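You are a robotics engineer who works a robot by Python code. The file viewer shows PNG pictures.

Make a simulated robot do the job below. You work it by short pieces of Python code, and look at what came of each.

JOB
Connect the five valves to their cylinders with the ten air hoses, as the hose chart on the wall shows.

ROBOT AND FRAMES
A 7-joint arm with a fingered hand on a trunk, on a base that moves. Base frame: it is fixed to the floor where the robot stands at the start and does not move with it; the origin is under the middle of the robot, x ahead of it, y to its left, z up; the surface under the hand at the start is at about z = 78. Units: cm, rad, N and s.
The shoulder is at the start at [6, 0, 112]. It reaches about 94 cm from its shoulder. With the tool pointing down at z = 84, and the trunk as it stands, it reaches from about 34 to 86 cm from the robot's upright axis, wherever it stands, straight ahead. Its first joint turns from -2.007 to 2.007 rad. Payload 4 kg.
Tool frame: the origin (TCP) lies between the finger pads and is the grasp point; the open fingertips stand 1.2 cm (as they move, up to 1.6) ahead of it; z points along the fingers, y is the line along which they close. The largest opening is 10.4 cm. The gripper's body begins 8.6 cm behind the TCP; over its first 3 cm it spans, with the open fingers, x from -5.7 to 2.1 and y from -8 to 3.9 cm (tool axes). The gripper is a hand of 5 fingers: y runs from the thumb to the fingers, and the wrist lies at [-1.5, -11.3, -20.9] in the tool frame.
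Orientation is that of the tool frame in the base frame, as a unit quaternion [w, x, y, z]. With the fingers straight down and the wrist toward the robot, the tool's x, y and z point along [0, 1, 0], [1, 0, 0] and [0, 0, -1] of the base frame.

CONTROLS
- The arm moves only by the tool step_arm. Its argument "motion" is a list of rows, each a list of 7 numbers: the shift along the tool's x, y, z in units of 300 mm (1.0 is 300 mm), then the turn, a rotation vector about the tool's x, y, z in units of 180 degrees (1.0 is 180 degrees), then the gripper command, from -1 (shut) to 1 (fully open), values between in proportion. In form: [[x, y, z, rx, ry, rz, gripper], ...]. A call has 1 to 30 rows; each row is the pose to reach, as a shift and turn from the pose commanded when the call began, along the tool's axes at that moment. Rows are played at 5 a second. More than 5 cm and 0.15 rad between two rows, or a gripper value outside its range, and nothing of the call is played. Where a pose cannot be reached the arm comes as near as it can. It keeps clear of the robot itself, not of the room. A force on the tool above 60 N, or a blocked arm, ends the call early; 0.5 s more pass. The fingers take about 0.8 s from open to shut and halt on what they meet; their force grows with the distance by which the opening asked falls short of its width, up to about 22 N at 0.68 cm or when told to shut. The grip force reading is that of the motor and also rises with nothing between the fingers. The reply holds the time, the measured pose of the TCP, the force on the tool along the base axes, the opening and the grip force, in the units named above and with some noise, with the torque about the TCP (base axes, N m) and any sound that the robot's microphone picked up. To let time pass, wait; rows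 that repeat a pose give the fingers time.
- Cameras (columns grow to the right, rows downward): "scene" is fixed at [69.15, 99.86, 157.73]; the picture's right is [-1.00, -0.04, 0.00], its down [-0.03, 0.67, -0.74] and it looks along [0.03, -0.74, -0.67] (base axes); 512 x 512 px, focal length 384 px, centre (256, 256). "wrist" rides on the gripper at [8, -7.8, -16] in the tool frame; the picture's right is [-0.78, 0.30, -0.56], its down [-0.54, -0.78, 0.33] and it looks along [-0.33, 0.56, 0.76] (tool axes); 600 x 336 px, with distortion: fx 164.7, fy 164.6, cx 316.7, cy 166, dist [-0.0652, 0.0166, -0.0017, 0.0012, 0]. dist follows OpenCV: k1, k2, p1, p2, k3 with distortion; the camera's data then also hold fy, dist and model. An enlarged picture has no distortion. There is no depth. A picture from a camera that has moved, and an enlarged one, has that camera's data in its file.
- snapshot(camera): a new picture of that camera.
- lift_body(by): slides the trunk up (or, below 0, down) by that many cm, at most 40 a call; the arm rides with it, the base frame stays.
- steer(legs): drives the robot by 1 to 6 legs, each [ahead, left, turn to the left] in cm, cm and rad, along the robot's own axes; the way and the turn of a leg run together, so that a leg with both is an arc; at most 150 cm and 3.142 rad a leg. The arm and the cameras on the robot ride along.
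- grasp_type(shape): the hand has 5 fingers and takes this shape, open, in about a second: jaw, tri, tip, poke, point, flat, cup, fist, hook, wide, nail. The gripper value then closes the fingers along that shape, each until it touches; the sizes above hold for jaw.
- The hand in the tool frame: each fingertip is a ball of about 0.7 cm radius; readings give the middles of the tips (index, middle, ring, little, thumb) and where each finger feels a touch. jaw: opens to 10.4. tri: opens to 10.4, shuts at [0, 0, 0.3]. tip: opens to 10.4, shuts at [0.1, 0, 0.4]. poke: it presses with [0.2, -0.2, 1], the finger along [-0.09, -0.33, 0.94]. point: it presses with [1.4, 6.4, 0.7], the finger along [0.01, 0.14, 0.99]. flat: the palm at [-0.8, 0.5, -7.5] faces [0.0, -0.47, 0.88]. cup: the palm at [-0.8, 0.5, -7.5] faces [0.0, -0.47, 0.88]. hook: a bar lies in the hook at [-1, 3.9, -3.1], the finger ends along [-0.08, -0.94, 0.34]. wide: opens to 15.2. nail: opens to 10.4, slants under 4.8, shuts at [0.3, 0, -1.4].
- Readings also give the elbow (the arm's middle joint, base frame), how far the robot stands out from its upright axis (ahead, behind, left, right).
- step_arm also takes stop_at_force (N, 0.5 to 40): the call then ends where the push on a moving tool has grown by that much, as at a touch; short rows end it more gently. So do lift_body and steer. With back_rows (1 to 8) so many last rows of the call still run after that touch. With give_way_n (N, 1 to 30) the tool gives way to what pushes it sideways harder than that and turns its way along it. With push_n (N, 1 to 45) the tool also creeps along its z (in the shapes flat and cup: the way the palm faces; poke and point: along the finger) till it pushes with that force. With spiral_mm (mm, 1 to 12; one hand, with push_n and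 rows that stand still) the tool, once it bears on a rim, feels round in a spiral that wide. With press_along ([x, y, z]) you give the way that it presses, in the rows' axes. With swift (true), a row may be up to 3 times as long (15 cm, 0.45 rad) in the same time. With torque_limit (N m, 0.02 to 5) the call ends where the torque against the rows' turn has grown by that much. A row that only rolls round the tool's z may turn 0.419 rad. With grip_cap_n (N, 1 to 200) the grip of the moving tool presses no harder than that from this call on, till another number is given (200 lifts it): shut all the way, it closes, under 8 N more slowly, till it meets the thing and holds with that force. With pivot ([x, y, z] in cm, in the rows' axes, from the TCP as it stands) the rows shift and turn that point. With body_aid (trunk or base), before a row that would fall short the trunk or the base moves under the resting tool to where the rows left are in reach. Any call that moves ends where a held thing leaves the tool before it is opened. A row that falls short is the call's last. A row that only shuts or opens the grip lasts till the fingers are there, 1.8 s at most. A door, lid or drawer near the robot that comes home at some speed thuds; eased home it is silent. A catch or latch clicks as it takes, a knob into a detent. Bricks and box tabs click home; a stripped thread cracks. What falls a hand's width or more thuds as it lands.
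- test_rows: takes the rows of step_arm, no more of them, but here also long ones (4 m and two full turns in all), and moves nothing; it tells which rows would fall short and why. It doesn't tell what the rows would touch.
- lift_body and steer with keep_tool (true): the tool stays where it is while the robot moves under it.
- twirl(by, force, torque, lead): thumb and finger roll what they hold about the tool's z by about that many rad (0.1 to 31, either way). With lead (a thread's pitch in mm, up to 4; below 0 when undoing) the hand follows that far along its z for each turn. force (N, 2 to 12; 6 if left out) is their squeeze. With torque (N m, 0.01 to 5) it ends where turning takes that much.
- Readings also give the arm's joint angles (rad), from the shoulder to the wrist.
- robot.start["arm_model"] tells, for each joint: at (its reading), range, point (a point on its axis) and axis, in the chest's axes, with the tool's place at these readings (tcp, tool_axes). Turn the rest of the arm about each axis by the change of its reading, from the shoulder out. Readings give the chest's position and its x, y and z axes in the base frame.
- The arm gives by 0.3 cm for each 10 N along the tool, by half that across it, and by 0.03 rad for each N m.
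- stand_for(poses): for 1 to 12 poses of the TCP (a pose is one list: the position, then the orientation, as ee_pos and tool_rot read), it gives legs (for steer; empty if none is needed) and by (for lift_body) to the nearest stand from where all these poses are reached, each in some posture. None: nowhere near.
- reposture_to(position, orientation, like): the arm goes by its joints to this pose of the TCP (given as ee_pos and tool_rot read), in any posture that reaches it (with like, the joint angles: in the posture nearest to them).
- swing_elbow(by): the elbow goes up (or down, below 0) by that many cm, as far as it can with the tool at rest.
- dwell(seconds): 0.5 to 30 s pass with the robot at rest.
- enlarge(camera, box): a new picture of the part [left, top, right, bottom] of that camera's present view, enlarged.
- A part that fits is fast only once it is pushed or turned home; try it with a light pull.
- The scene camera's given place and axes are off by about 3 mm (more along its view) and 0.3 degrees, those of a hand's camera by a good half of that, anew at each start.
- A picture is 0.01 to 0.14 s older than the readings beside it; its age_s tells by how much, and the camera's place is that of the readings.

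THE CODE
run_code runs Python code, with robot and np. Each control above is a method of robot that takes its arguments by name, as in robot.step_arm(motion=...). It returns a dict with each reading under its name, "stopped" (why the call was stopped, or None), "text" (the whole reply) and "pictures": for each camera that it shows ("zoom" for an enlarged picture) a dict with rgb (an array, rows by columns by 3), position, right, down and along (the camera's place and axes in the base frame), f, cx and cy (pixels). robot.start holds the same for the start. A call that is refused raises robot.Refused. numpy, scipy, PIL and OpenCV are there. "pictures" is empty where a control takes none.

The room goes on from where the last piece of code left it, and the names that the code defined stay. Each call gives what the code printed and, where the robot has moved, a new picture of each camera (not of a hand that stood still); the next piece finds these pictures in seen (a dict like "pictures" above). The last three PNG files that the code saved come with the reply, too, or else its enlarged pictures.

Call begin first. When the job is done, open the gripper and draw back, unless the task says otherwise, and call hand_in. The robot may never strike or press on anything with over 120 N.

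Request:
begin()

```text
The code runs in /workdir/runs/start0.
t: 0.0
ee_pos: [47.8, -5.26, 109.66]
tool_rot: [0.0, 0.707, 0.707, 0.0]
wrist_force: [0.4, 0.2, -0.3]
moment: [-0.02, -0.01, -0.02]
width: 10.32
gripper_force: 0.1
shape: jaw
fingertips: [[0.52, 5.84, 0.35], [-1.15, 5.97, 0.36], [-2.86, 5.92, -0.05], [-4.32, 5.73, -1.88], [0.03, -5.86, 0.15]]
joint angles: [1.522, 0.01, 1.309, 2.054, 0.269, 0.464, -0.419]
elbow: [6.06, -0.48, 147.02]
trunk travel left (down, up): [-70.0, 29.0]
robot x, y, heading: [-0.06, 0.38, 0.001]
stands out: [55.3, 27.6, 27.6, 27.6]
chest position: [0.09, 0.05, 112.05]
chest axes: [[1.0, 0.0, -0.0007], [0.0, 1.0, -0.0005], [0.0007, 0.0005, 1.0]]
at 0 s; pictures: scene, wrist
```

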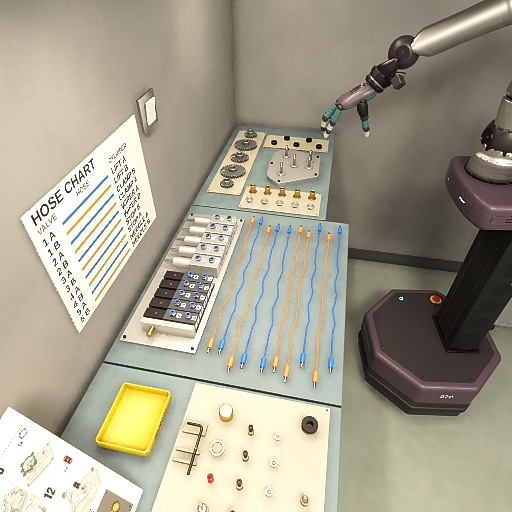

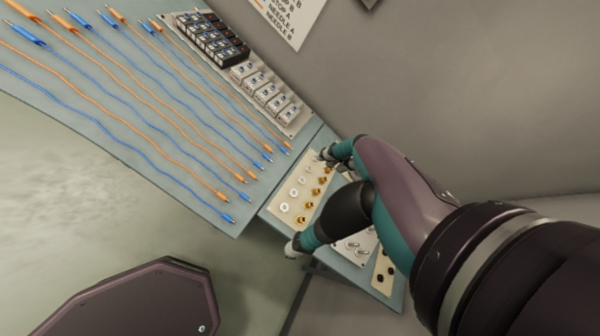

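```python
import cv2, json
from PIL import Image
print(robot.start.keys())
print(robot.start['arm_model'])
for k,v in robot.start['pictures'].items():
    print(k,{a:b for a,b in v.items() if a!='rgb'})
r=robot.enlarge(camera='scene',box=[10,110,170,340]); Image.fromarray(r['pictures']['zoom']['rgb']).save('a.png')
print({a:b for a,b in r['pictures']['zoom'].items() if a!='rgb'}, r['pictures']['zoom']['rgb'].shape)
r=robot.enlarge(camera='scene',box=[110,200,260,360]); Image.fromarray(r['pictures']['zoom']['rgb']).save('b.png')
r=robot.enlarge(camera='scene',box=[190,210,360,400]); Image.fromarray(r['pictures']['zoom']['rgb']).save('c.png')
```

```text
dict_keys(['stopped', 'text', 't', 'ee_pos', 'tool_rot', 'wrist_force', 'moment', 'width', 'gripper_force', 'shape', 'fingertips', 'joint angles', 'elbow', 'trunk travel left (down, up)', 'robot x, y, heading', 'stands out', 'chest position', 'chest axes', 'pictures', 'arm_model'])
{'at': [1.5221, 0.01134, 1.30847, 2.05373, 0.26878, 0.46496, -0.41958], 'range': [[-1.95477, 1.95477], [-0.31416, 2.70526], [-2.56563, 2.56563], [0.03491, 2.6529], [-2.86234, 2.86234], [-2.00713, 2.00713], [-3.00197, 3.00197]], 'point': [[5.92, -0.05, -9.98], [5.92, -0.06, 0.02], [5.92, -0.18, 10.51], [5.91, -0.47, 35.01], [15.61, -2.51, 29.79], [36.21, -6.85, 18.69], [40.43, -6.84, 13.1]], 'axis': [[0.0007, 0.0005, -1.0], [0.9988, 0.0486, 0.0008], [-0.0002, -0.0118, 0.9999], [0.212, 0.9772, 0.0116], [0.8656, -0.1822, -0.4664], [0.3248, 0.9132, 0.246], [0.6028, 0.0006, -0.7979]], 'slides': [False, False, False, False, False, False, False], 'tcp': [47.58, -5.33, -2.22], 'tool_axes': [[-0.0002, 1.0, 0.0005], [1.0, 0.0002, 0.0012], [0.0012, 0.0005, -1.0]]}
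scene {'position': array([ 69.15,  99.86, 157.73]), 'right': array([-0.9992, -0.0388,  0.    ]), 'down': array([-0.0262,  0.6733, -0.7389]), 'along': array([ 0.0287, -0.7384, -0.6738]), 'f': 384.3, 'cx': 256.0, 'cy': 256.0, 'age_s': 0.077}
wrist {'position': array([ 39.94,   2.84, 125.58]), 'right': array([ 0.2957, -0.7758,  0.5575]), 'down': array([-0.7778, -0.5343, -0.3311]), 'along': array([ 0.5547, -0.3356, -0.7614]), 'f': 164.7, 'cx': 316.7, 'cy': 166.0, 'fy': 164.6, 'dist': array([-0.0652,  0.0166, -0.0017,  0.0012,  0.    ]), 'model': 'radial', 'age_s': 0.032}
{'position': array([ 69.15,  99.86, 157.73]), 'right': array([-0.9992, -0.0388,  0.    ]), 'down': array([-0.0262,  0.6733, -0.7389]), 'along': array([ 0.0287, -0.7384, -0.6738]), 'f': 855.5, 'cx': 569.9, 'cy': 325.0, 'age_s': 0.077} (512, 512, 3)
at 0 s; pictures: a.png, b.png, c.png
```

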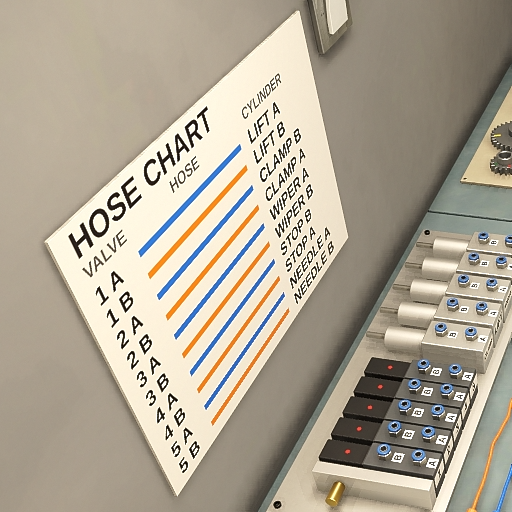

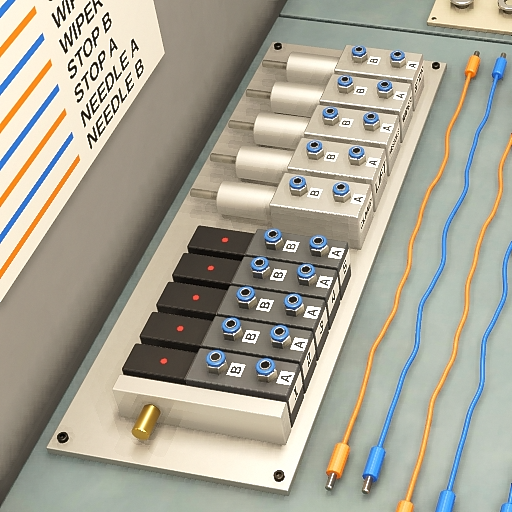

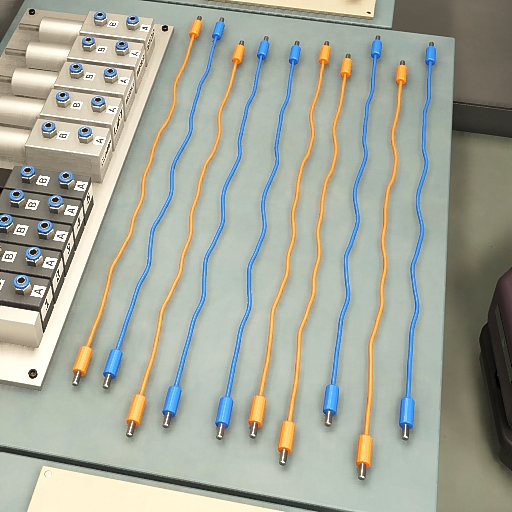

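```python
def zoom(cam,box,name):
    r=robot.enlarge(camera=cam,box=[int(b) for b in box]); p=r['pictures']['zoom']; Image.fromarray(p['rgb']).save(name); return p
z1=zoom('scene',[135,265,220,350],'a.png')
z2=zoom('scene',[160,205,245,290],'b.png')
z3=zoom('scene',[195,325,280,410],'c.png')
```

```text
at 0 s; pictures: a.png, b.png, c.png
```

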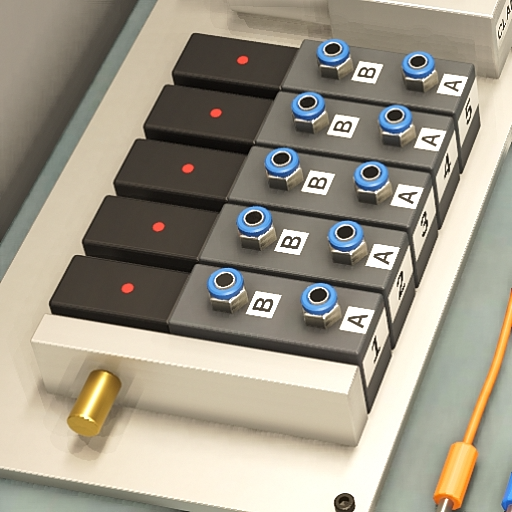

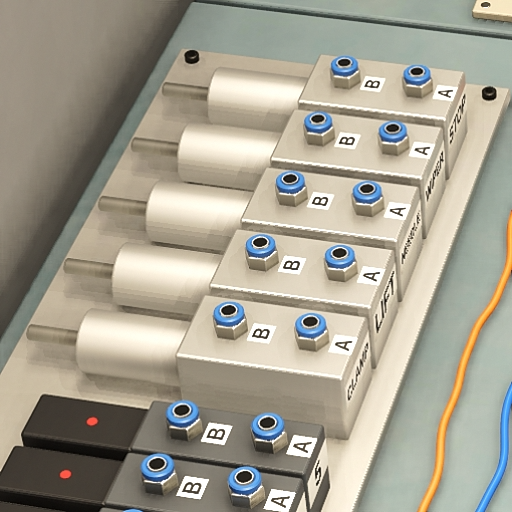

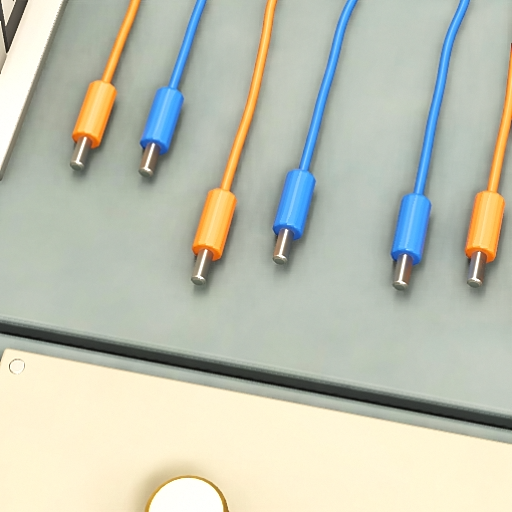

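```python
from scipy.spatial.transform import Rotation as Rot
np.set_printoptions(precision=3,suppress=True,linewidth=160)
def ray(p,u,v):
    if 'dist' in p and p.get('dist') is not None:
        K=np.array([[p['f'],0,p['cx']],[0,p['fy'],p['cy']],[0,0,1.]])
        x,y=cv2.undistortPoints(np.array([[[u,v]]],float),K,np.array(p['dist']))[0,0]
    else:
        x=(u-p['cx'])/p['f']; y=(v-p['cy'])/p['f']
    d=p['along']+x*p['right']+y*p['down']
    return np.array(p['position']),d/np.linalg.norm(d)
def onz(p,u,v,z):
    o,d=ray(p,u,v); return o+d*(z-o[2])/d[2]
def proj(p,X):
    X=np.asarray(X,float)-p['position']
    c=np.stack([X@p['right'],X@p['down'],X@p['along']],-1)
    x=c[...,0]/c[...,2]; y=c[...,1]/c[...,2]
    if 'dist' in p and p.get('dist') is not None:
        k1,k2,p1,p2,k3=p['dist']; r2=x*x+y*y; s=1+k1*r2+k2*r2*r2
        x,y=x*s+2*p1*x*y+p2*(r2+2*x*x), y*s+p1*(r2+2*y*y)+2*p2*x*y
        return np.stack([p['f']*x+p['cx'],p['fy']*y+p['cy']],-1)
    return np.stack([p['f']*x+p['cx'],p['f']*y+p['cy']],-1)
def tri(obs):
    A=np.zeros((3,3));b=np.zeros(3);R=[]
    for p,u,v in obs:
        o,d=ray(p,u,v);M=np.eye(3)-np.outer(d,d);A+=M;b+=M@o;R.append((o,M))
    X=np.linalg.solve(A,b)
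    return X,[round(float(np.linalg.norm(M@(X-o))),3) for o,M in R]
S=robot.start['pictures']['scene'];W0=robot.start['pictures']['wrist']
for n,uv in dict(t1=(105,362),t2=(341,406),t3=(348,224),t4=(191,206),n=(325,130)).items(): print(n,onz(S,*uv,78))
for uv in [(77,165),(98,88),(200,282),(220,193),(401,285),(415,198)]: print(uv,onz(z3,*uv,78.7))
for uv in [(225,280),(319,295),(333,49),(419,62)]: print(uv,onz(z1,*uv,84))
for uv in [(229,313),(311,324),(344,65),(417,74)]: print(uv,onz(z2,*uv,84))
w1=zoom('wrist',[160,0,330,170],'a.png')
w2=zoom('wrist',[0,0,170,170],'b.png')
w3=zoom('wrist',[170,100,330,260],'c.png')
```

```text
t1 [106.769  51.034  78.   ]
t2 [52.368 59.74  78.   ]
t3 [42.022 -4.804 78.   ]
t4 [ 96.908 -13.24   78.   ]
n [ 42.893 -78.638  78.   ]
(77, 165) [82.717 47.918 78.7  ]
(98, 88) [82.34  44.234 78.7  ]
(200, 282) [77.354 52.901 78.7  ]
(220, 193) [76.928 48.976 78.7  ]
(401, 285) [69.702 52.731 78.7  ]
(415, 198) [69.26  48.905 78.7  ]
(225, 280) [92.048 40.086 84.   ]
(319, 295) [88.082 40.712 84.   ]
(333, 49) [89.846 26.651 84.   ]
(419, 62) [85.86  27.321 84.   ]
(229, 313) [88.728 20.106 84.   ]
(311, 324) [84.771 20.716 84.   ]
(344, 65) [85.538  0.366 84.   ]
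(417, 74) [81.57   1.015 84.   ]
at 0 s; pictures: a.png, b.png, c.png
```

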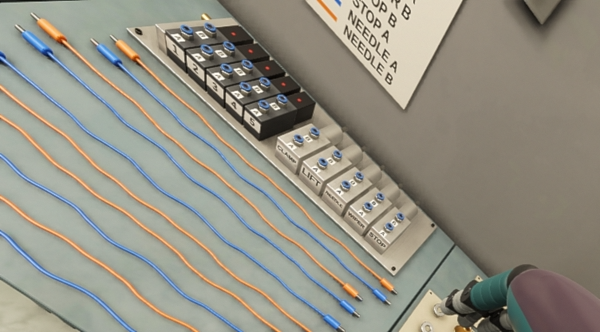

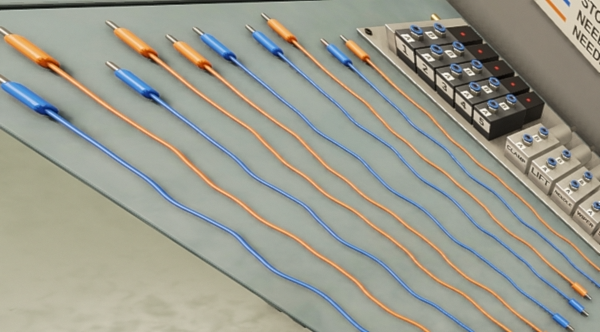

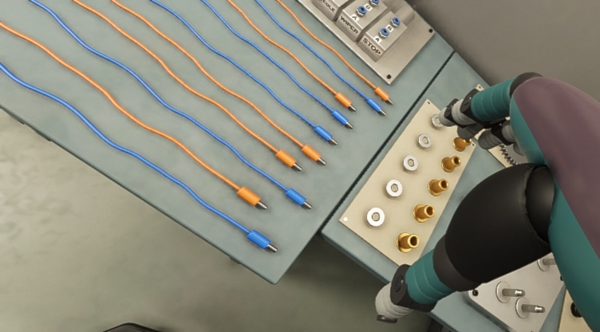

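```python
import time
r=robot.grasp_type(shape='tip'); print(r['text'])
r=robot.step_arm(motion=[[0,0,0,0,0,0,-0.6]]); print(r['text'])
zoom('scene',[310,55,410,155],'a.png')
zoom('wrist',[220,90,480,300],'b.png')
```

```text
t: 0.9
ee_pos: [47.78, -5.24, 109.7]
tool_rot: [0.0, 0.707, 0.707, -0.001]
wrist_force: [-0.2, -0.6, 0.0]
moment: [0.03, 0.01, 0.01]
width: 10.3
gripper_force: 0.0
shape: tip
fingertips: [[0.09, 5.83, 0.22], [-0.93, -0.39, -4.14], [-2.54, -0.74, -4.98], [-3.65, -0.87, -5.54], [0.03, -5.86, 0.15]]
joint angles: [1.524, 0.007, 1.309, 2.053, 0.274, 0.468, -0.422]
elbow: [5.86, -0.28, 147.1]
trunk travel left (down, up): [-70.0, 29.0]
robot x, y, heading: [-0.06, 0.38, 0.001]
stands out: [54.4, 27.6, 27.6, 27.6]
chest position: [0.09, 0.05, 112.05]
chest axes: [[1.0, 0.0, -0.0007], [0.0, 1.0, -0.0005], [0.0007, 0.0005, 1.0]]
t: 3.5
ee_pos: [47.78, -5.26, 109.68]
tool_rot: [0.0, 0.707, 0.707, -0.002]
wrist_force: [0.1, 0.0, -0.1]
mean force: [0.02, -0.05, -0.02]
moment: [0.02, -0.03, -0.01]
width: 1.92
gripper_force: 0.2
shape: tip
fingertips: [[-0.08, 1.69, 0.44], [-0.93, -0.42, -4.7], [-2.53, -0.74, -5.51], [-3.62, -0.87, -6.24], [0.02, -1.88, 0.36]]
joint angles: [1.524, 0.009, 1.309, 2.054, 0.272, 0.468, -0.422]
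elbow: [5.86, -0.28, 147.1]
joints allow a turn about the tool's z of: [0.524, -3.316]
trunk travel left (down, up): [-70.0, 29.0]
robot x, y, heading: [-0.06, 0.38, 0.001]
stands out: [52.0, 27.6, 27.6, 27.6]
chest position: [0.09, 0.05, 112.05]
chest axes: [[1.0, 0.0, -0.0007], [0.0, 1.0, -0.0005], [0.0007, 0.0005, 1.0]]
at 3 s; pictures: scene, wrist, a.png, b.png
```

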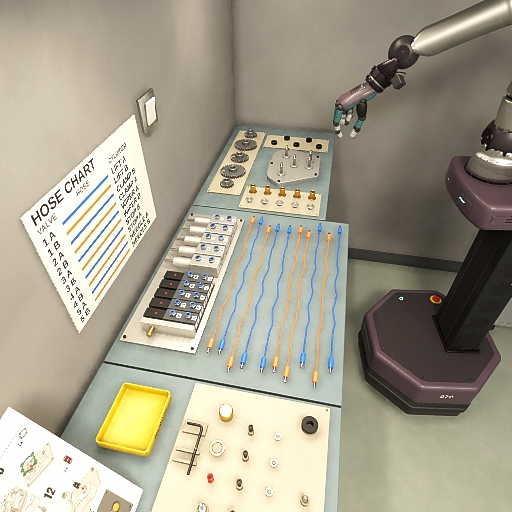

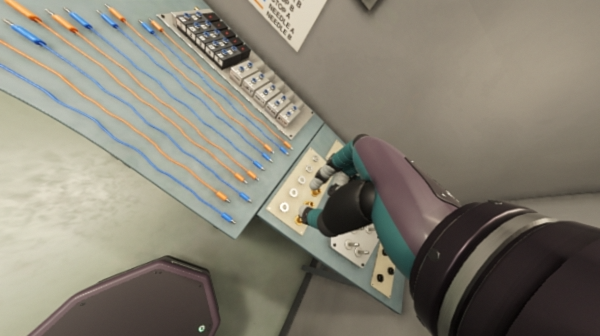

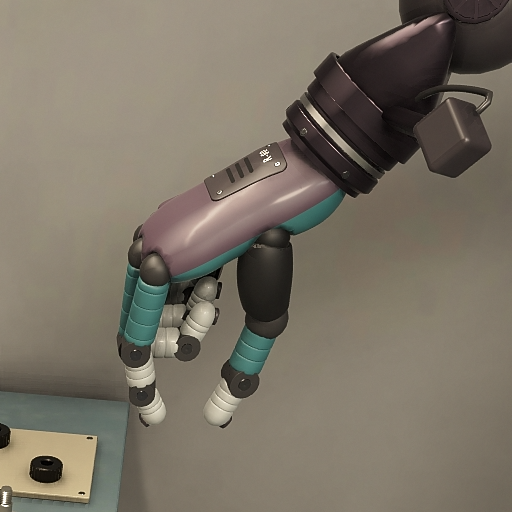

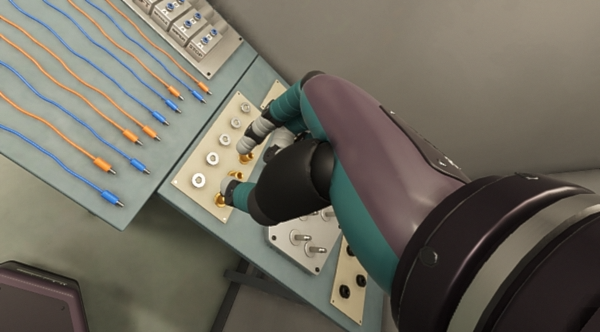

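```python
lib=r'''
import numpy as np, cv2, time
from PIL import Image, ImageDraw
from scipy.spatial.transform import Rotation as Rot
from scipy.optimize import least_squares
TH=-0.159
U=np.array([np.cos(TH),np.sin(TH),0]);V=np.array([-np.sin(TH),np.cos(TH),0]);Z=np.array([0,0,1.])
TB=np.stack([U,V,Z],1)
def B(u,v,z): return TB@np.array([u,v,z],float)
def T(p): return np.asarray(p)@TB
def q2R(q): return Rot.from_quat([q[1],q[2],q[3],q[0]]).as_matrix()
def R2q(R):
    q=Rot.from_matrix(R).as_quat(); return [float(q[3]),float(q[0]),float(q[1]),float(q[2])]
def rz(d): return Rot.from_euler('z',d,degrees=True).as_matrix()
def ry(d): return Rot.from_euler('y',d,degrees=True).as_matrix()
def rx(d): return Rot.from_euler('x',d,degrees=True).as_matrix()
R0=np.stack([V,U,-Z],1)
def ori(yaw,tilt,roll=0):
    # tilt>0: fingers lean toward tool +x (hand on the -x side)
    return rz(yaw)@R0@rx(roll)@ry(tilt)
AM=robot.start['arm_model']
def fk(q):
    R=np.eye(3);t=np.zeros(3);pts=[]
    for i in range(7):
        a=np.array(AM['axis'][i]);p=np.array(AM['point'][i])
        pts.append(R@p+t)
        Ri=Rot.from_rotvec(a/np.linalg.norm(a)*(q[i]-AM['at'][i])).as_matrix()
        t=R@(p-Ri@p)+t;R=R@Ri
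    return R@np.array(AM['tcp'])+t,R@np.array(AM['tool_axes']).T,np.array(pts)
LO=np.array(AM['range'])[:,0];HI=np.array(AM['range'])[:,1]
def ik(p,R,cp,cR,q0,w=0.02,ref=None):
    pl=cR.T@(p-cp);Rl=cR.T@R
    ref=q0 if ref is None else ref
    def f(q):
        a,b,_=fk(q); return np.r_[(a-pl)/10,Rot.from_matrix(b@Rl.T).as_rotvec()*3,w*(q-ref)]
    s=least_squares(f,np.clip(q0,LO+.03,HI-.03),bounds=(LO+.02,HI-.02),max_nfev=60)
    return s.x,np.linalg.norm(s.fun[:6])
'''
exec(lib)
r=robot.snapshot(camera='scene'); print(r.keys()); print(r['text'])
q0=np.array(robot.start['joint angles'])
mid=(LO+HI)/2
for base in [(6,28,112),(6,28,100),(6,28,125)]:
    cp=B(*base);cR=TB
    print('base',base)
    for n,p,R in [('L near',(47,62,79),ori(0,35)),('L far',(74,58,79),ori(0,35)),('R near',(47,10,79),ori(0,-55)),('R far',(74,10,79),ori(0,-55)),
      ('Rp near',(47,10,79),ori(180,35)),('Rp far',(74,10,79),ori(180,35)),
      ('V1 P90',(84.5,54,86),ori(90,-55)),('V1 P0',(84.5,54,86),ori(0,-55)),('C5 P90',(84.5,14,86),ori(90,-55)),('C5 Q-90',(84.5,14,86),ori(-90,35)),('C5 Q0',(84.5,14,86),ori(0,35)),('C1 Q-90',(84.5,34,86),ori(-90,35))]:
        q,e=ik(B(*p),R,cp,cR,q0,ref=mid)
        print(n,q.round(2),round(e,3),'elbow',T(cp+cR@fk(q)[2][3]).round(0))
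```

```text
dict_keys(['stopped', 'text', 'taken', 'pictures'])
taken
base (6, 28, 112)
L near [-0.27  1.12  0.47  2.07  0.2  -0.87  0.31] 0.0 elbow [ 42.  36. 127.]
L far [ 0.01  1.32  0.53  1.29  0.01 -0.14  0.14] 0.0 elbow [ 46.  28. 121.]
R near [-0.5   1.29 -0.48  2.23  0.75 -0.9  -0.54] 0.0 elbow [ 41.  44. 122.]
R far [-0.13  1.28 -0.24  1.36  1.23 -0.64 -1.61] 0.001 elbow [ 45.  32. 122.]
Rp near [ 0.39  1.18  0.39  1.57  2.23 -1.39  0.75] 0.0 elbow [ 42.  16. 125.]
Rp far [ 0.09  1.78  1.26  0.05  1.31 -1.92  0.1 ] 0.434 elbow [ 46.  25. 105.]
V1 P90 [-0.33  1.24 -0.14  1.1  -1.03 -0.55 -0.3 ] 0.0 elbow [ 43.  39. 123.]
V1 P0 [ 1.93 -0.29  2.46  2.01 -1.25  0.53  1.08] 3.972 elbow [ 16.  37. 146.]
C5 P90 [ 0.27  1.35 -0.36  0.9  -1.43 -1.14 -0.1 ] 0.001 elbow [ 45.  19. 120.]
C5 Q-90 [ 0.3   1.26  0.51  1.07  1.44 -0.91 -0.4 ] 0.001 elbow [ 44.  18. 123.]
C5 Q0 [ 0.55  1.49  0.53  0.51  0.36  0.86 -0.58] 0.001 elbow [ 42.  10. 115.]
C1 Q-90 [-0.    1.36  0.67  0.93  1.44 -1.21 -0.33] 0.001 elbow [ 46.  28. 119.]
base (6, 28, 100)
L near [-0.31  0.68  0.45  2.19  0.36 -0.59  0.36] 0.0 elbow [ 33.  35. 127.]
L far [-0.03  1.02  0.47  1.39  0.16 -0.01  0.17] 0.0 elbow [ 42.  29. 118.]
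R near [-0.19  0.7  -0.26  2.41  0.76 -0.94 -1.07] 0.002 elbow [ 34.  32. 127.]
R far [-0.08  0.98 -0.17  1.49  1.33 -0.64 -1.86] 0.001 elbow [ 41.  30. 119.]
Rp near [ 0.34  0.87  0.33  1.67  2.4  -1.48  0.59] 0.0 elbow [ 37.  19. 123.]
Rp far [ 0.04  1.56 -0.31  0.16  2.84 -1.99  0.  ] 0.319 elbow [ 47.  27. 101.]
V1 P90 [ 0.21  1.22  0.95  1.18 -0.84  0.1  -1.3 ] 0.001 elbow [ 44.  21. 112.]
V1 P0 [ 1.93 -0.29  2.44  1.88 -1.15  0.6   0.9 ] 3.365 elbow [ 16.  37. 134.]
C5 P90 [ 0.88  1.41  1.24  0.98 -0.2   0.72 -2.46] 0.001 elbow [ 34.   1. 105.]
C5 Q-90 [ 0.35  1.06  0.62  1.11  1.57 -1.   -0.6 ] 0.001 elbow [ 41.  17. 117.]
C5 Q0 [ 0.55  1.28  0.49  0.58  0.36  0.95 -0.45] 0.001 elbow [ 40.  10. 110.]
C1 Q-90 [ 1.93 -0.29  2.13  1.98  2.33 -0.54 -0.56] 2.733 elbow [ 16.  37. 134.]
base (6, 28, 125)
L near [-0.24  1.54  0.44  1.8   0.02 -0.97  0.26] 0.0 elbow [ 46.  36. 126.]
L far [ 0.01  1.68  0.63  1.02 -0.19 -0.17  0.11] 0.0 elbow [ 47.  27. 121.]
R near [-0.41  1.64 -0.34  1.91  0.88 -1.   -0.57] 0.001 elbow [ 44.  42. 122.]
R far [-0.02  1.62 -0.09  1.06  1.14 -0.76 -1.6 ] 0.001 elbow [ 47.  29. 123.]
Rp near [ 0.43  1.56  0.46  1.32  2.02 -1.39  0.83] 0.0 elbow [ 44.  13. 125.]
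Rp far [ 0.09  1.95  1.28  0.05  1.31 -1.72  0.19] 0.736 elbow [ 44.  25. 112.]
V1 P90 [-0.37  1.57 -0.25  0.86 -0.83 -0.62 -0.38] 0.0 elbow [ 45.  41. 125.]
V1 P0 [ 1.93 -0.29  2.47  2.12 -1.35  0.47  1.25] 4.761 elbow [ 16.  37. 159.]
C5 P90 [ 0.3   1.69 -0.39  0.6  -1.33 -1.1  -0.14] 0.001 elbow [ 45.  18. 121.]
C5 Q-90 [ 0.26  1.56  0.51  0.86  1.27 -0.86 -0.3 ] 0.001 elbow [ 46.  19. 125.]
C5 Q0 [ 0.43  1.88  0.48  0.05  0.45  0.94 -0.66] 0.064 elbow [ 42.  14. 115.]
C1 Q-90 [-0.05  1.67  0.71  0.69  1.27 -1.14 -0.29] 0.001 elbow [ 47.  30. 122.]
at 3 s; pictures: none, as the robot has not moved
```

```python
r=robot.steer(legs=[[0,0,TH],[0,28,0],[7,0,0]]); print(r['text'])
print(T(r['chest position']),T(r['ee_pos']))
```

```text
t: 7.0
ee_pos: [57.42, 13.25, 109.67]
tool_rot: [0.0, 0.761, 0.649, -0.001]
wrist_force: [0.7, -0.1, 0.1]
moment: [-0.04, -0.02, -0.01]
width: 1.92
gripper_force: 0.0
shape: tip
fingertips: [[-0.08, 1.69, 0.44], [-0.93, -0.42, -4.7], [-2.53, -0.74, -5.51], [-3.62, -0.87, -6.24], [0.02, -1.88, 0.36]]
joint angles: [1.525, 0.005, 1.307, 2.054, 0.283, 0.468, -0.433]
elbow: [17.08, 24.84, 147.31]
trunk travel left (down, up): [-70.0, 29.0]
robot x, y, heading: [11.25, 25.96, -0.159]
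stands out: [52.0, 27.6, 27.6, 27.6]
chest position: [11.31, 26.04, 112.05]
chest axes: [[0.9874, -0.1585, -0.001], [0.1585, 0.9874, -0.0005], [0.001, 0.0003, 1.0]]
[  7.044  27.502 112.05 ] [ 54.598  22.174 109.67 ]
at 7 s; pictures: scene, wrist
```

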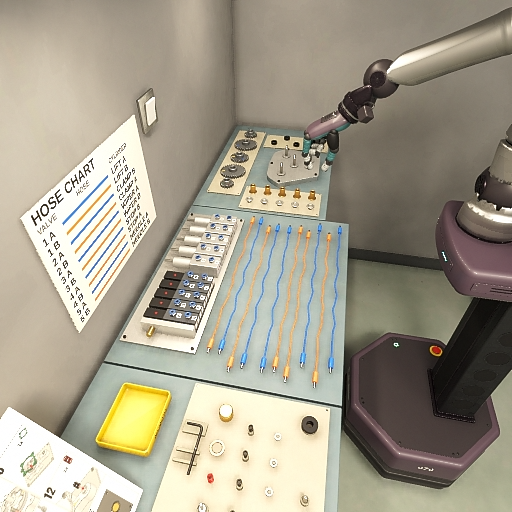

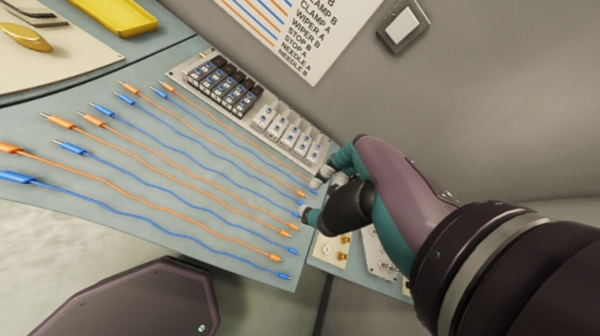

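```python
lib2=r'''
ST=dict(p=None,R=None,g=-0.6,last=None)
def upd(r):
    ST['last']=r
    return r
def meas(r=None):
    r=ST['last'] if r is None else r
    return np.array(r['ee_pos'],float),q2R(r['tool_rot'])
def sync(r=None):
    ST['p'],ST['R']=meas(r)
def rows_to(wps,step=2.5,astep=0.1):
    # wps: list of (p,R,g) in base frame; returns list of absolute poses
    out=[];p,R,g=ST['p'],ST['R'],ST['g']
    for p1,R1,g1 in wps:
        rv=Rot.from_matrix(R.T@R1).as_rotvec()
        n=max(1,int(np.ceil(max(np.linalg.norm(p1-p)/step,np.linalg.norm(rv)/astep)-1e-9)))
        for i in range(1,n+1):
            s=i/n; out.append((p+(p1-p)*s,R@Rot.from_rotvec(rv*s).as_matrix(),g+(g1-g)*s))
        p,R,g=p1,R1,g1
    return out
def rel(poses):
    p,R=ST['p'],ST['R']
    return [[float(x) for x in np.r_[R.T@(a-p)/30,Rot.from_matrix(R.T@b).as_rotvec()/np.pi,np.clip(g,-1,1)]] for a,b,g in poses]
def play(poses,**kw):
    r=None
    while poses:
        ch=poses[:30]
        # keep the rotation of one call under 170 deg
        for i,(a,b,g) in enumerate(ch):
            if np.linalg.norm(Rot.from_matrix(ST['R'].T@b).as_rotvec())>2.9: ch=ch[:i];break
        poses=poses[len(ch):]
        r=upd(robot.step_arm(motion=rel(ch),**kw))
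        ST['p'],ST['R'],ST['g']=ch[-1]
        if r['stopped']:
            print('STOPPED:',r['stopped']); sync(r); return r
        mp,mR=meas(r)
        e=np.linalg.norm(mp-ST['p']);ea=np.linalg.norm(Rot.from_matrix(mR.T@ST['R']).as_rotvec())
        if 'push_n' in kw or 'give_way_n' in kw: sync(r)
        elif e>1.5 or ea>0.06:
            print('OFF by',round(e,2),round(ea,3)); print(r['text'][:300]); sync(r); r['stopped']='off'; return r
    return r
def go(p=None,R=None,g=None,step=2.5,astep=0.1,fix=False,**kw):
    p=ST['p'] if p is None else B(*p); R=ST['R'] if R is None else R; g=ST['g'] if g is None else g
    r=play(rows_to([(p,R,g)],step,astep),**kw)
    if fix and not r['stopped']:
        sync(r); r=play([(p,R,g)]*2)
    return r
def state(r=None):
    r=ST['last'] if r is None else r
    p,R=meas(r)
    print('t',r['t'],'tcp',T(p).round(2),'F',T(r.get('mean force',r['wrist_force'])).round(1),'M',T(r['moment']).round(2),'w',r['width'],'gf',r['gripper_force'],'q',np.round(r['joint angles'],2),'elb',T(r['elbow']).round(0),'chest',T(r['chest position']).round(1))
def repost(p,R,like=None):
    l=ST['last']
    if like is None:
        best=None
        for q0 in [np.array([0,1.2,0.2,1.4,0,-0.4,0.]),np.array(l['joint angles'])]:
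            q,e=ik(B(*p),R,np.array(l['chest position']),np.array(l['chest axes']).T,q0,ref=np.array([0,1.2,0.1,1.4,0,0,0.]))
            if best is None or e<best[1]-0.01: best=(q,e)
        like=best[0]
    r=upd(robot.reposture_to(position=[float(x) for x in B(*p)],orientation=R2q(R),like=[float(x) for x in like])); sync(r); return r
def zoom(cam,box,name=None):
    r=robot.enlarge(camera=cam,box=[int(round(b)) for b in box]); p=r['pictures']['zoom']
    if name: Image.fromarray(p['rgb']).save(name)
    return p
def snap(cam): return robot.snapshot(camera=cam)['pictures'][cam]
def look(cam,pt,half,name=None,full=None):
    f=snap(cam) if full is None else full
    u,v=proj(f,B(*pt))
    H,W=f['rgb'].shape[:2]
    hw=half*W/H
    u=np.clip(u,hw,W-hw);v=np.clip(v,half,H-half)
    return zoom(cam,[u-hw,v-half,u+hw,v+half],name)
'''
exec(lib2)
upd(r);sync()
r=repost((72,35,105),ori(70,-35)); state(); print(r['text'])
```

```text
t 9.6 tcp [ 72.02  34.98 104.94] F [ 0.3 -0.1  0.5] M [ 0.03 -0.01  0.02] w 1.92 gf 0.1 q [ 0.7   0.72  1.01  1.69 -0.48  0.27 -1.09] elb [ 31.  13. 138.] chest [  7.2  27.5 112. ]
t: 9.6
ee_pos: [76.65, 23.14, 104.94]
tool_rot: [0.289, 0.239, 0.924, -0.076]
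wrist_force: [0.3, -0.1, 0.5]
moment: [0.03, -0.01, 0.02]
width: 1.92
gripper_force: 0.1
shape: tip
fingertips: [[-0.08, 1.69, 0.44], [-0.93, -0.42, -4.7], [-2.53, -0.74, -5.51], [-3.62, -0.87, -6.24], [0.02, -1.88, 0.36]]
joint angles: [0.705, 0.716, 1.014, 1.693, -0.476, 0.269, -1.087]
elbow: [32.17, 7.68, 138.28]
trunk travel left (down, up): [-70.0, 29.0]
robot x, y, heading: [11.28, 25.95, -0.159]
stands out: [68.1, 27.6, 27.6, 27.6]
chest position: [11.42, 26.02, 112.04]
chest axes: [[0.9874, -0.1584, -0.0016], [0.1584, 0.9874, -0.0003], [0.0016, 0.0, 1.0]]
at 10 s; pictures: scene, wrist
```

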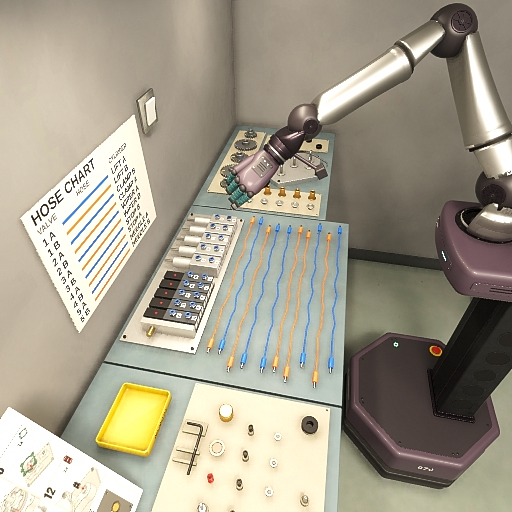

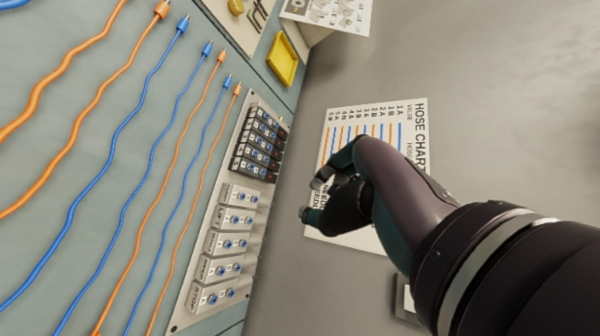

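```python
SUR=[]
def survey(tag):
    f=snap('wrist')
    a=look('wrist',(82.5,47,84),45,full=f); b=look('wrist',(82.5,24,84),50,full=f)
    SUR.append((tag,a,b,f,ST['last']))
    return a,b
go((84,38,100),ori(90,-35),fix=True); state()
a,b=survey('s1')
Image.fromarray(a['rgb']).save('a.png');Image.fromarray(b['rgb']).save('b.png')
print({k:v for k,v in a.items() if k!='rgb'})
```

```text
t 12.5 tcp [ 84.18  37.95 100.02] F [ 0.4 -0.8 -0.1] M [-0.02  0.02 -0.02] w 1.92 gf 0.0 q [ 0.51  1.24  1.19  1.06 -0.54  0.7  -1.62] elb [ 42.  11. 123.] chest [  7.2  27.5 112. ]
{'position': array([ 72.23,  19.03, 108.44]), 'right': array([0.361, 0.241, 0.901]), 'down': array([ 0.498, -0.866,  0.031]), 'along': array([ 0.788,  0.438, -0.433]), 'f': 575.4, 'cx': 552.9, 'cy': 261.0, 'age_s': 0.036}
at 12 s; pictures: scene, wrist, a.png, b.png
```

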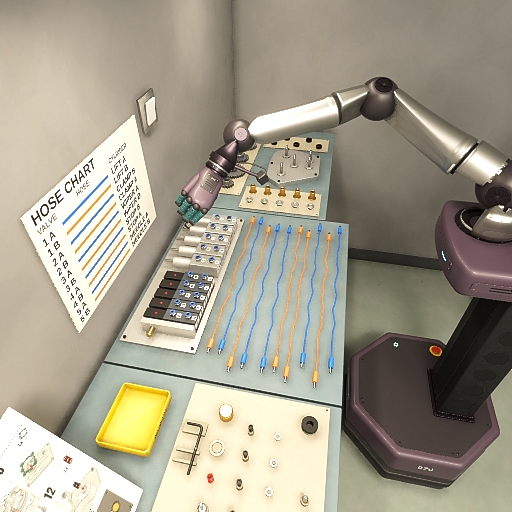

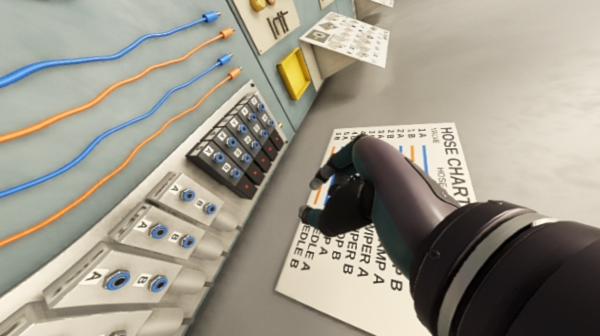

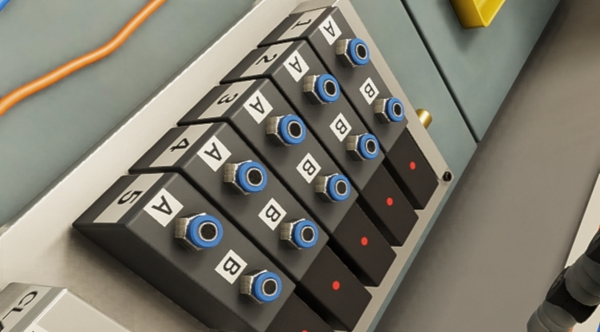

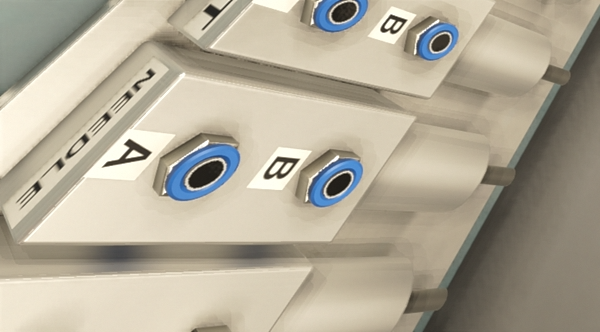

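```python
def holes(p,minarea=12):
    im=p['rgb'];hsv=cv2.cvtColor(im,cv2.COLOR_RGB2HSV)
    blue=((hsv[...,0]>98)&(hsv[...,0]<120)&(hsv[...,1]>110)&(hsv[...,2]>70)).astype(np.uint8)
    blue=cv2.morphologyEx(blue,cv2.MORPH_CLOSE,np.ones((3,3),np.uint8))
    n,lab,st,_=cv2.connectedComponentsWithStats(blue)
    gray=im.astype(float).max(2);out=[]
    for i in range(1,n):
        if st[i,4]<40: continue
        x,y,w,h=st[i,:4]
        if x==0 or y==0 or x+w>=im.shape[1] or y+h>=im.shape[0]: continue
        hull=cv2.convexHull(np.argwhere(lab==i)[:,::-1].astype(np.int32))
        m=np.zeros_like(blue);cv2.fillConvexPoly(m,hull,1)
        d=((m>0)&(gray<75)&(blue==0)).astype(np.uint8)
        k,l2,s2,c2=cv2.connectedComponentsWithStats(d)
        if k<2: continue
        j=1+np.argmax(s2[1:,4])
        if s2[j,4]<minarea or s2[j,4]<0.08*m.sum() or s2[j,4]>0.4*m.sum(): continue
        out.append((c2[j][0]+.5,c2[j][1]+.5,s2[j,4]))
    return out
ha=holes(a);print(np.round(ha,1)); hz=holes(z1);print(np.round(hz,1))
hz=sorted(hz,key=lambda h:np.hypot(h[0]-419,h[1]-62));ha=sorted(ha,key=lambda h:np.hypot(h[0]-208,h[1]-231))
X,e=tri([(a,*ha[0][:2]),(z1,*hz[0][:2])]);print(T(X),e)
```

```text
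[[361.5  51.5  62. ]
 [330.4  88.2  82. ]
 [397.9 109.8  48. ]
 [295.2 129.6 102. ]
 [371.3 146.6  57. ]
 [254.9 177.  132. ]
 [341.6 187.7  66. ]
 [208.3 231.7 168. ]
 [308.2 234.5  88. ]
 [270.  287.5 113. ]]
[[332.5  48.9 114. ]
 [418.   61.4 113. ]
 [307.5 102.5 123. ]
 [394.8 115.4 121. ]
 [281.3 158.5 132. ]
 [370.6 172.4 130. ]
 [253.7 217.8 148. ]
 [345.2 232.2 148. ]
 [224.5 280.  161. ]
 [318.5 295.4 168. ]]
[80.431 40.695 84.156] [0.015, 0.015]
at 12 s; pictures: none, as the robot has not moved
```

```python
CYL=['CLAMP','LIFT','NEEDLE','WIPER','STOP']
P0={}
for i in range(5):
    for s,u in (('A',80.43),('B',84.45)):
        P0[f'{i+1}{s}']=np.array([u,54.3-3.4*i,84.15]); P0[CYL[i]+s]=np.array([u,34.0-5*i,84.15])
OBS=[]
def collect(cam,tag):
    f=snap(cam);n=0;H,W=f['rgb'].shape[:2]
    for k,X in P0.items():
        u,v=proj(f,B(*X))
        if not(35<u<W-35 and 20<v<H-20): continue
        if cam=='wrist' and (u<110 or u>300 and v>120): continue
        p=look(cam,X,28 if cam=='wrist' else 42,full=f)
        hs=holes(p)
        if not hs: continue
        uv=proj(p,B(*X));h=min(hs,key=lambda h:np.hypot(h[0]-uv[0],h[1]-uv[1]))
        o,d=ray(p,h[0],h[1]);dist=np.linalg.norm(np.cross(B(*X)-o,d))
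        if dist<0.9:
            q={a:b for a,b in p.items() if a!='rgb'}
            OBS.append((cam,tag,k,q,h[0],h[1]));n+=1
    print(tag,n)
t0=time.time()
collect('wrist','s1');print(time.time()-t0)
for i,(p,R) in enumerate([((84,52,97),ori(90,-20)),((84,26,97),ori(90,-20)),((82,26,97),ori(45,0)),((82,10,97),ori(45,0)),((82,42,97),ori(45,0))]):
    go(p,R);r=upd(robot.dwell(seconds=0.5));sync(); state(); collect('wrist',f's{i+2}')
print(time.time()-t0)
```

```text
s1 16
7.214615106582642
t 14.7 tcp [84.16 51.99 97.11] F [ 0.1  0.  -0.1] M [-0.    0.03 -0.04] w 1.92 gf 0.1 q [ 0.07  1.34  1.07  0.61 -0.5   0.97 -1.42] elb [ 47.  25. 120.] chest [  7.3  27.6 112. ]
s2 10
t 17.9 tcp [83.95 26.05 96.51] F [-0.4  0.3  0.3] M [0.   0.   0.02] w 1.92 gf 0.1 q [ 0.5   1.36  1.16  0.66 -0.44  1.17 -1.75] elb [ 43.  11. 120.] chest [  7.1  27.6 112.1]
s3 20
t 20.7 tcp [81.97 25.8  97.25] F [ 0.4 -0.4 -0.1] M [0.03 0.   0.01] w 1.92 gf 0.1 q [ 0.53  1.19  0.94  0.9  -0.4   0.88 -0.83] elb [ 41.  11. 125.] chest [  7.1  27.5 112.1]
s4 19
t 24.3 tcp [82.3   9.92 97.07] F [ 0.1  0.3 -0.2] M [ 0.02 -0.01 -0.03] w 1.92 gf 0.0 q [ 0.61  1.34  0.99  0.49 -0.37  1.19 -1.12] elb [ 41.   8. 120.] chest [  7.2  27.4 112.1]
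s5 19
t 28.7 tcp [81.54 41.95 96.93] F [-0.1  0.3 -0. ] M [0.   0.   0.01] w 1.92 gf 0.0 q [ 0.27  1.13  0.85  0.97 -0.45  0.73 -0.55] elb [ 43.  19. 127.] chest [  7.2  27.5 111.9]
s6 12
55.26835083961487
at 29 s; pictures: scene, wrist, 136_zoom.png, 137_zoom.png, 138_zoom.png
```

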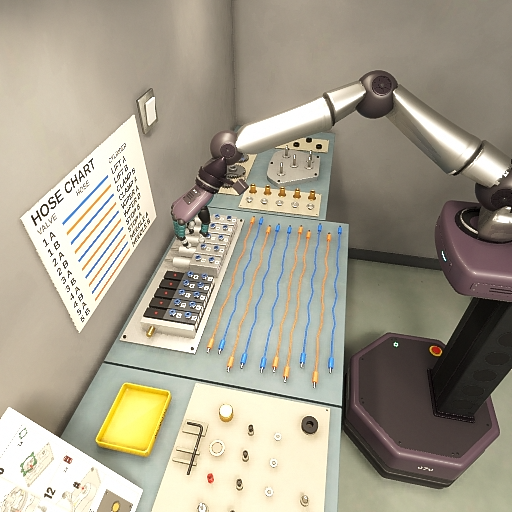

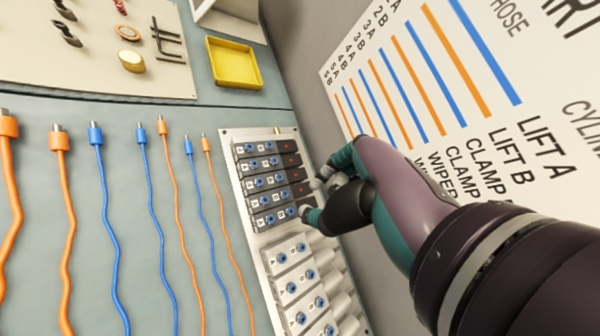

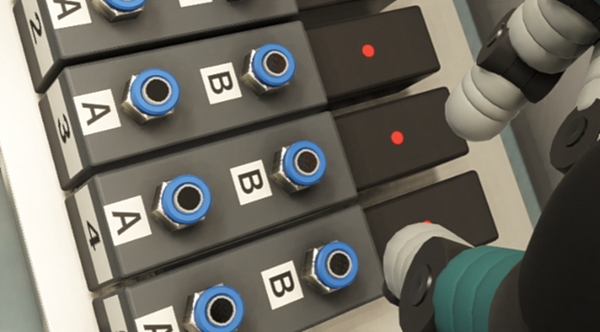

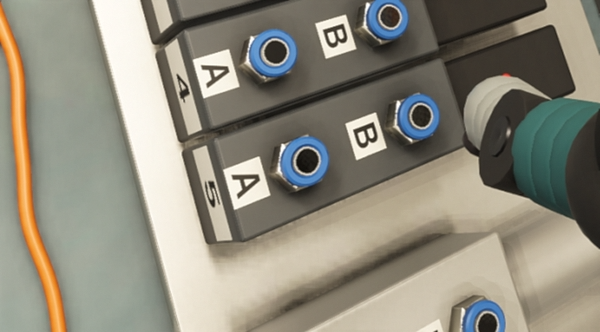

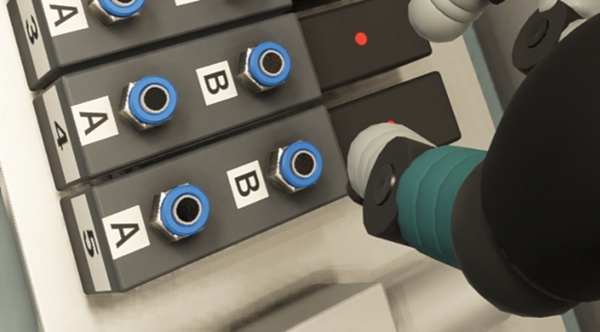

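```python
def strip(p): return {a:b for a,b in p.items() if a!='rgb'}
for zz,tag in ((z1,'z1'),(z2,'z2')):
    for h in holes(zz):
        o,d=ray(zz,h[0],h[1]); k=min(P0,key=lambda k:np.linalg.norm(np.cross(B(*P0[k])-o,d)))
        OBS.append(('scene',tag,k,strip(zz),h[0],h[1]))
def corr(p,c):
    # c: 3 shift (cm) and 3 turn (rad) in the camera's own axes
    M=np.stack([p['right'],p['down'],p['along']],1)
    uu,_,vv=np.linalg.svd(M);M=uu@vv
    M2=M@Rot.from_rotvec(c[3:]).as_matrix()
    q=dict(p);q['position']=p['position']+M@c[:3];q['right'],q['down'],q['along']=M2.T;return q
def model(x):
    u0,v0,z0,yaw,pv,pc,du,vc,duc,uc,zc=x[:11];P={}
    for i in range(5):
        for s,k in (('A',0),('B',1)):
            P[f'{i+1}{s}']=np.array([u0,v0,z0])+rz(yaw)@np.array([k*du,-pv*i,0])
            P[CYL[i]+s]=np.array([u0,v0,z0])+rz(yaw)@np.array([uc+k*duc,vc-pc*i,zc])
    return P
def res(x):
    P=model(x);out=[]
    for cam,tag,k,p,u,v in OBS:
        q=corr(p,x[11:17] if cam=='wrist' else x[17:23]);o,d=ray(q,u,v)
        out+=list(np.cross(B(*P[k])-o,d)/0.04)
    return np.r_[out,x[11:14]/0.2,x[14:17]/0.004,x[17:20]/0.35,x[20:23]/0.005]
x0=np.r_[80.43,54.3,84.15,0,3.4,5,4,-20.3,4,0,0,np.zeros(12)]
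s=least_squares(res,x0,loss='soft_l1');x=s.x
print(x[:11].round(3));print('wrist',x[11:17].round(4));print('scene',x[17:23].round(4))
R_=s.fun[:-12].reshape(-1,3)*0.04
for tag in sorted(set(o[1] for o in OBS)):
    m=np.array([o[1]==tag for o in OBS]);print(tag,m.sum(),np.sqrt((R_[m]**2).sum(1).mean()).round(3),np.linalg.norm(R_[m],axis=1).max().round(3))
PORT=model(x);CW=x[11:17].copy();CS=x[17:23].copy()
for k in PORT: print(k,PORT[k].round(2))
cov=np.linalg.inv(s.jac.T@s.jac);print(np.sqrt(np.diag(cov)).round(4))
zz=zoom('scene',[60,130,160,230],'a.png');zz=zoom('scene',[20,195,160,335],'b.png')
```

```text
[ 80.69   54.368  84.217  -0.24    3.39    5.007   3.982 -20.312   3.989   0.046  -0.102]
wrist [ 0.089  0.03   0.449  0.001 -0.002 -0.002]
scene [-0.146 -0.049  0.3   -0.001 -0.001  0.002]
s1 16 0.028 0.046
s2 10 0.046 0.059
s3 20 0.039 0.058
s4 19 0.206 0.246
s5 19 0.072 0.096
s6 12 0.063 0.084
z1 10 0.013 0.026
z2 14 0.032 0.067
1A [80.69 54.37 84.22]
CLAMPA [80.65 34.06 84.12]
1B [84.67 54.35 84.22]
CLAMPB [84.64 34.04 84.12]
2A [80.68 50.98 84.22]
LIFTA [80.63 29.05 84.12]
2B [84.66 50.96 84.22]
LIFTB [84.62 29.03 84.12]
3A [80.66 47.59 84.22]
NEEDLEA [80.61 24.04 84.12]
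3B [84.64 47.57 84.22]
NEEDLEB [84.6  24.03 84.12]
4A [80.65 44.2  84.22]
WIPERA [80.59 19.04 84.12]
4B [84.63 44.18 84.22]
WIPERB [84.58 19.02 84.12]
5A [80.63 40.81 84.22]
STOPA [80.57 14.03 84.12]
5B [84.62 40.79 84.22]
STOPB [84.56 14.01 84.12]
[0.026 0.045 0.062 0.063 0.006 0.007 0.014 0.026 0.017 0.024 0.032 0.06  0.045 0.063 0.001 0.002 0.001 0.264 0.245 0.238 0.002 0.002 0.003]
at 29 s; pictures: a.png, b.png
```

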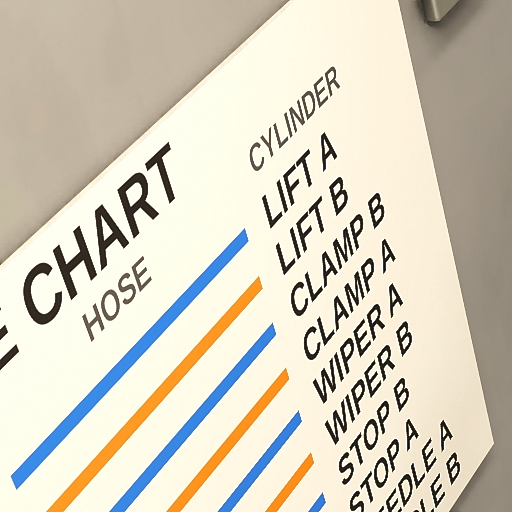

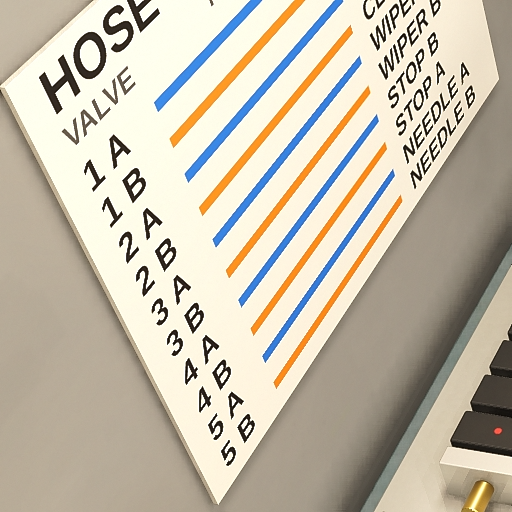

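```python
def cw(p): return corr(p,CW)
def cs(p): return corr(p,CS)
go((74,50,100),ori(20,20))
r=repost((73,58,92),ori(0,40)); state()
ST['p'],ST['R']=B(73,58,92),ori(0,40)
for i in range(3):
    r=upd(robot.dwell(seconds=0.5)); p,R=meas(r); print(T(p),Rot.from_matrix(ST['R'].T@R).as_rotvec(),r['joint angles'])
go((73,58,86)); state()
pa=look('wrist',(74,58,78.7),28,'a.png')
pb=look('scene',(74,58,78.7),30,'b.png')
```

```text
t 32.0 tcp [73.07 57.86 91.96] F [0.7 0.8 0.1] M [ 0.   -0.03  0.  ] w 1.92 gf 0.1 q [ 0.1   1.03  0.63  1.5   0.17 -0.09  0.1 ] elb [ 43.  25. 130.] chest [  7.1  27.7 112.1]
[73.058 57.877 91.96 ] [-0.001 -0.002 -0.001] [0.099, 1.028, 0.63, 1.501, 0.169, -0.089, 0.099]
[73.068 57.879 91.98 ] [-0.001 -0.002 -0.001] [0.099, 1.028, 0.63, 1.501, 0.169, -0.089, 0.101]
[73.068 57.879 91.97 ] [-0.001 -0.002 -0.001] [0.099, 1.028, 0.63, 1.501, 0.169, -0.089, 0.101]
t 34.7 tcp [72.8  57.98 85.88] F [ 0.1 -0.7 -1. ] M [ 0.02 -0.02  0.01] w 1.92 gf 0.1 q [ 0.12  1.18  0.67  1.47  0.09 -0.17  0.06] elb [ 45.  24. 125.] chest [  7.1  27.7 112.1]
at 35 s; pictures: scene, wrist, a.png, b.png
```

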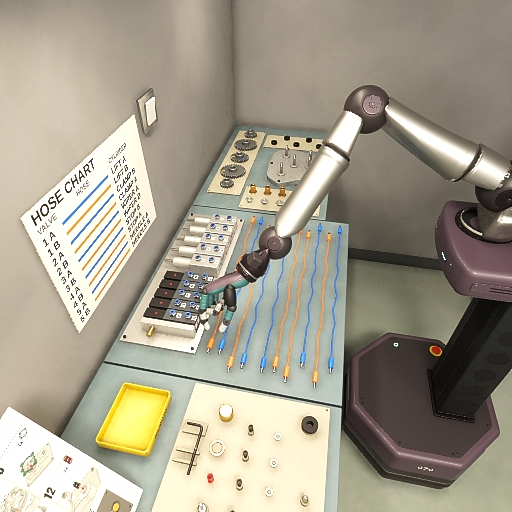

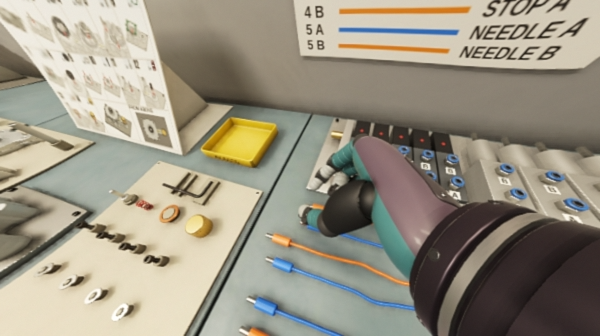

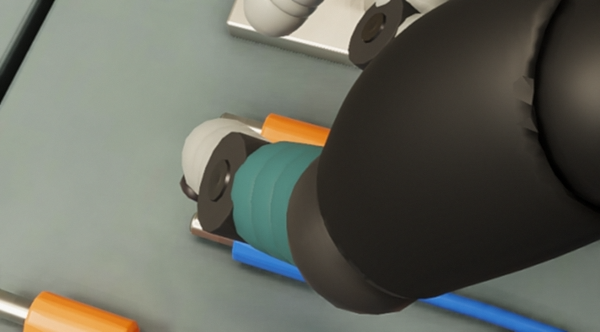

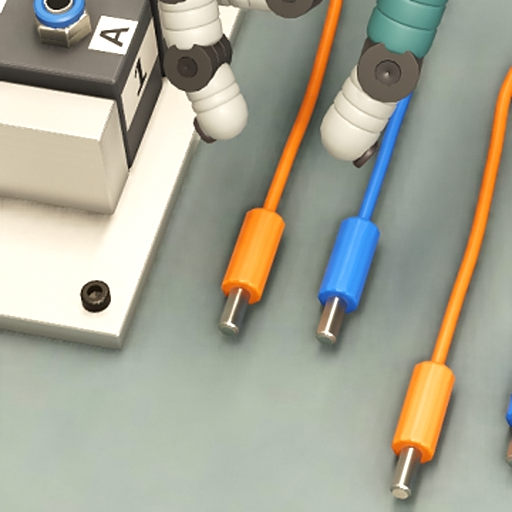

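```python
go((72,50,86)); state()
pa=look('wrist',(73,58,78.7),28,'a.png')
pb=look('scene',(73,58,78.7),30,'b.png')
print(strip(pa),strip(pb))
```

```text
t 36.0 tcp [72.1  50.05 86.14] F [0.3 0.8 0.7] M [-0.03  0.04  0.  ] w 1.92 gf 0.1 q [ 0.37  1.2   0.77  1.58 -0.04 -0.14  0.01] elb [ 44.  16. 125.] chest [  7.2  27.6 112. ]
{'position': array([ 70.67,  35.05, 103.58]), 'right': array([ 0.141, -0.988, -0.069]), 'down': array([-0.797, -0.072, -0.6  ]), 'along': array([ 0.588,  0.139, -0.797]), 'f': 940.5, 'cx': 558.3, 'cy': -34.6, 'age_s': 0.047} {'position': array([ 69.15,  99.86, 157.73]), 'right': array([-0.999, -0.039,  0.   ]), 'down': array([-0.026,  0.673, -0.739]), 'along': array([ 0.029, -0.738, -0.674]), 'f': 3279.4, 'cx': 605.9, 'cy': -503.5, 'age_s': 0.059}
at 36 s; pictures: scene, wrist, a.png, b.png
```

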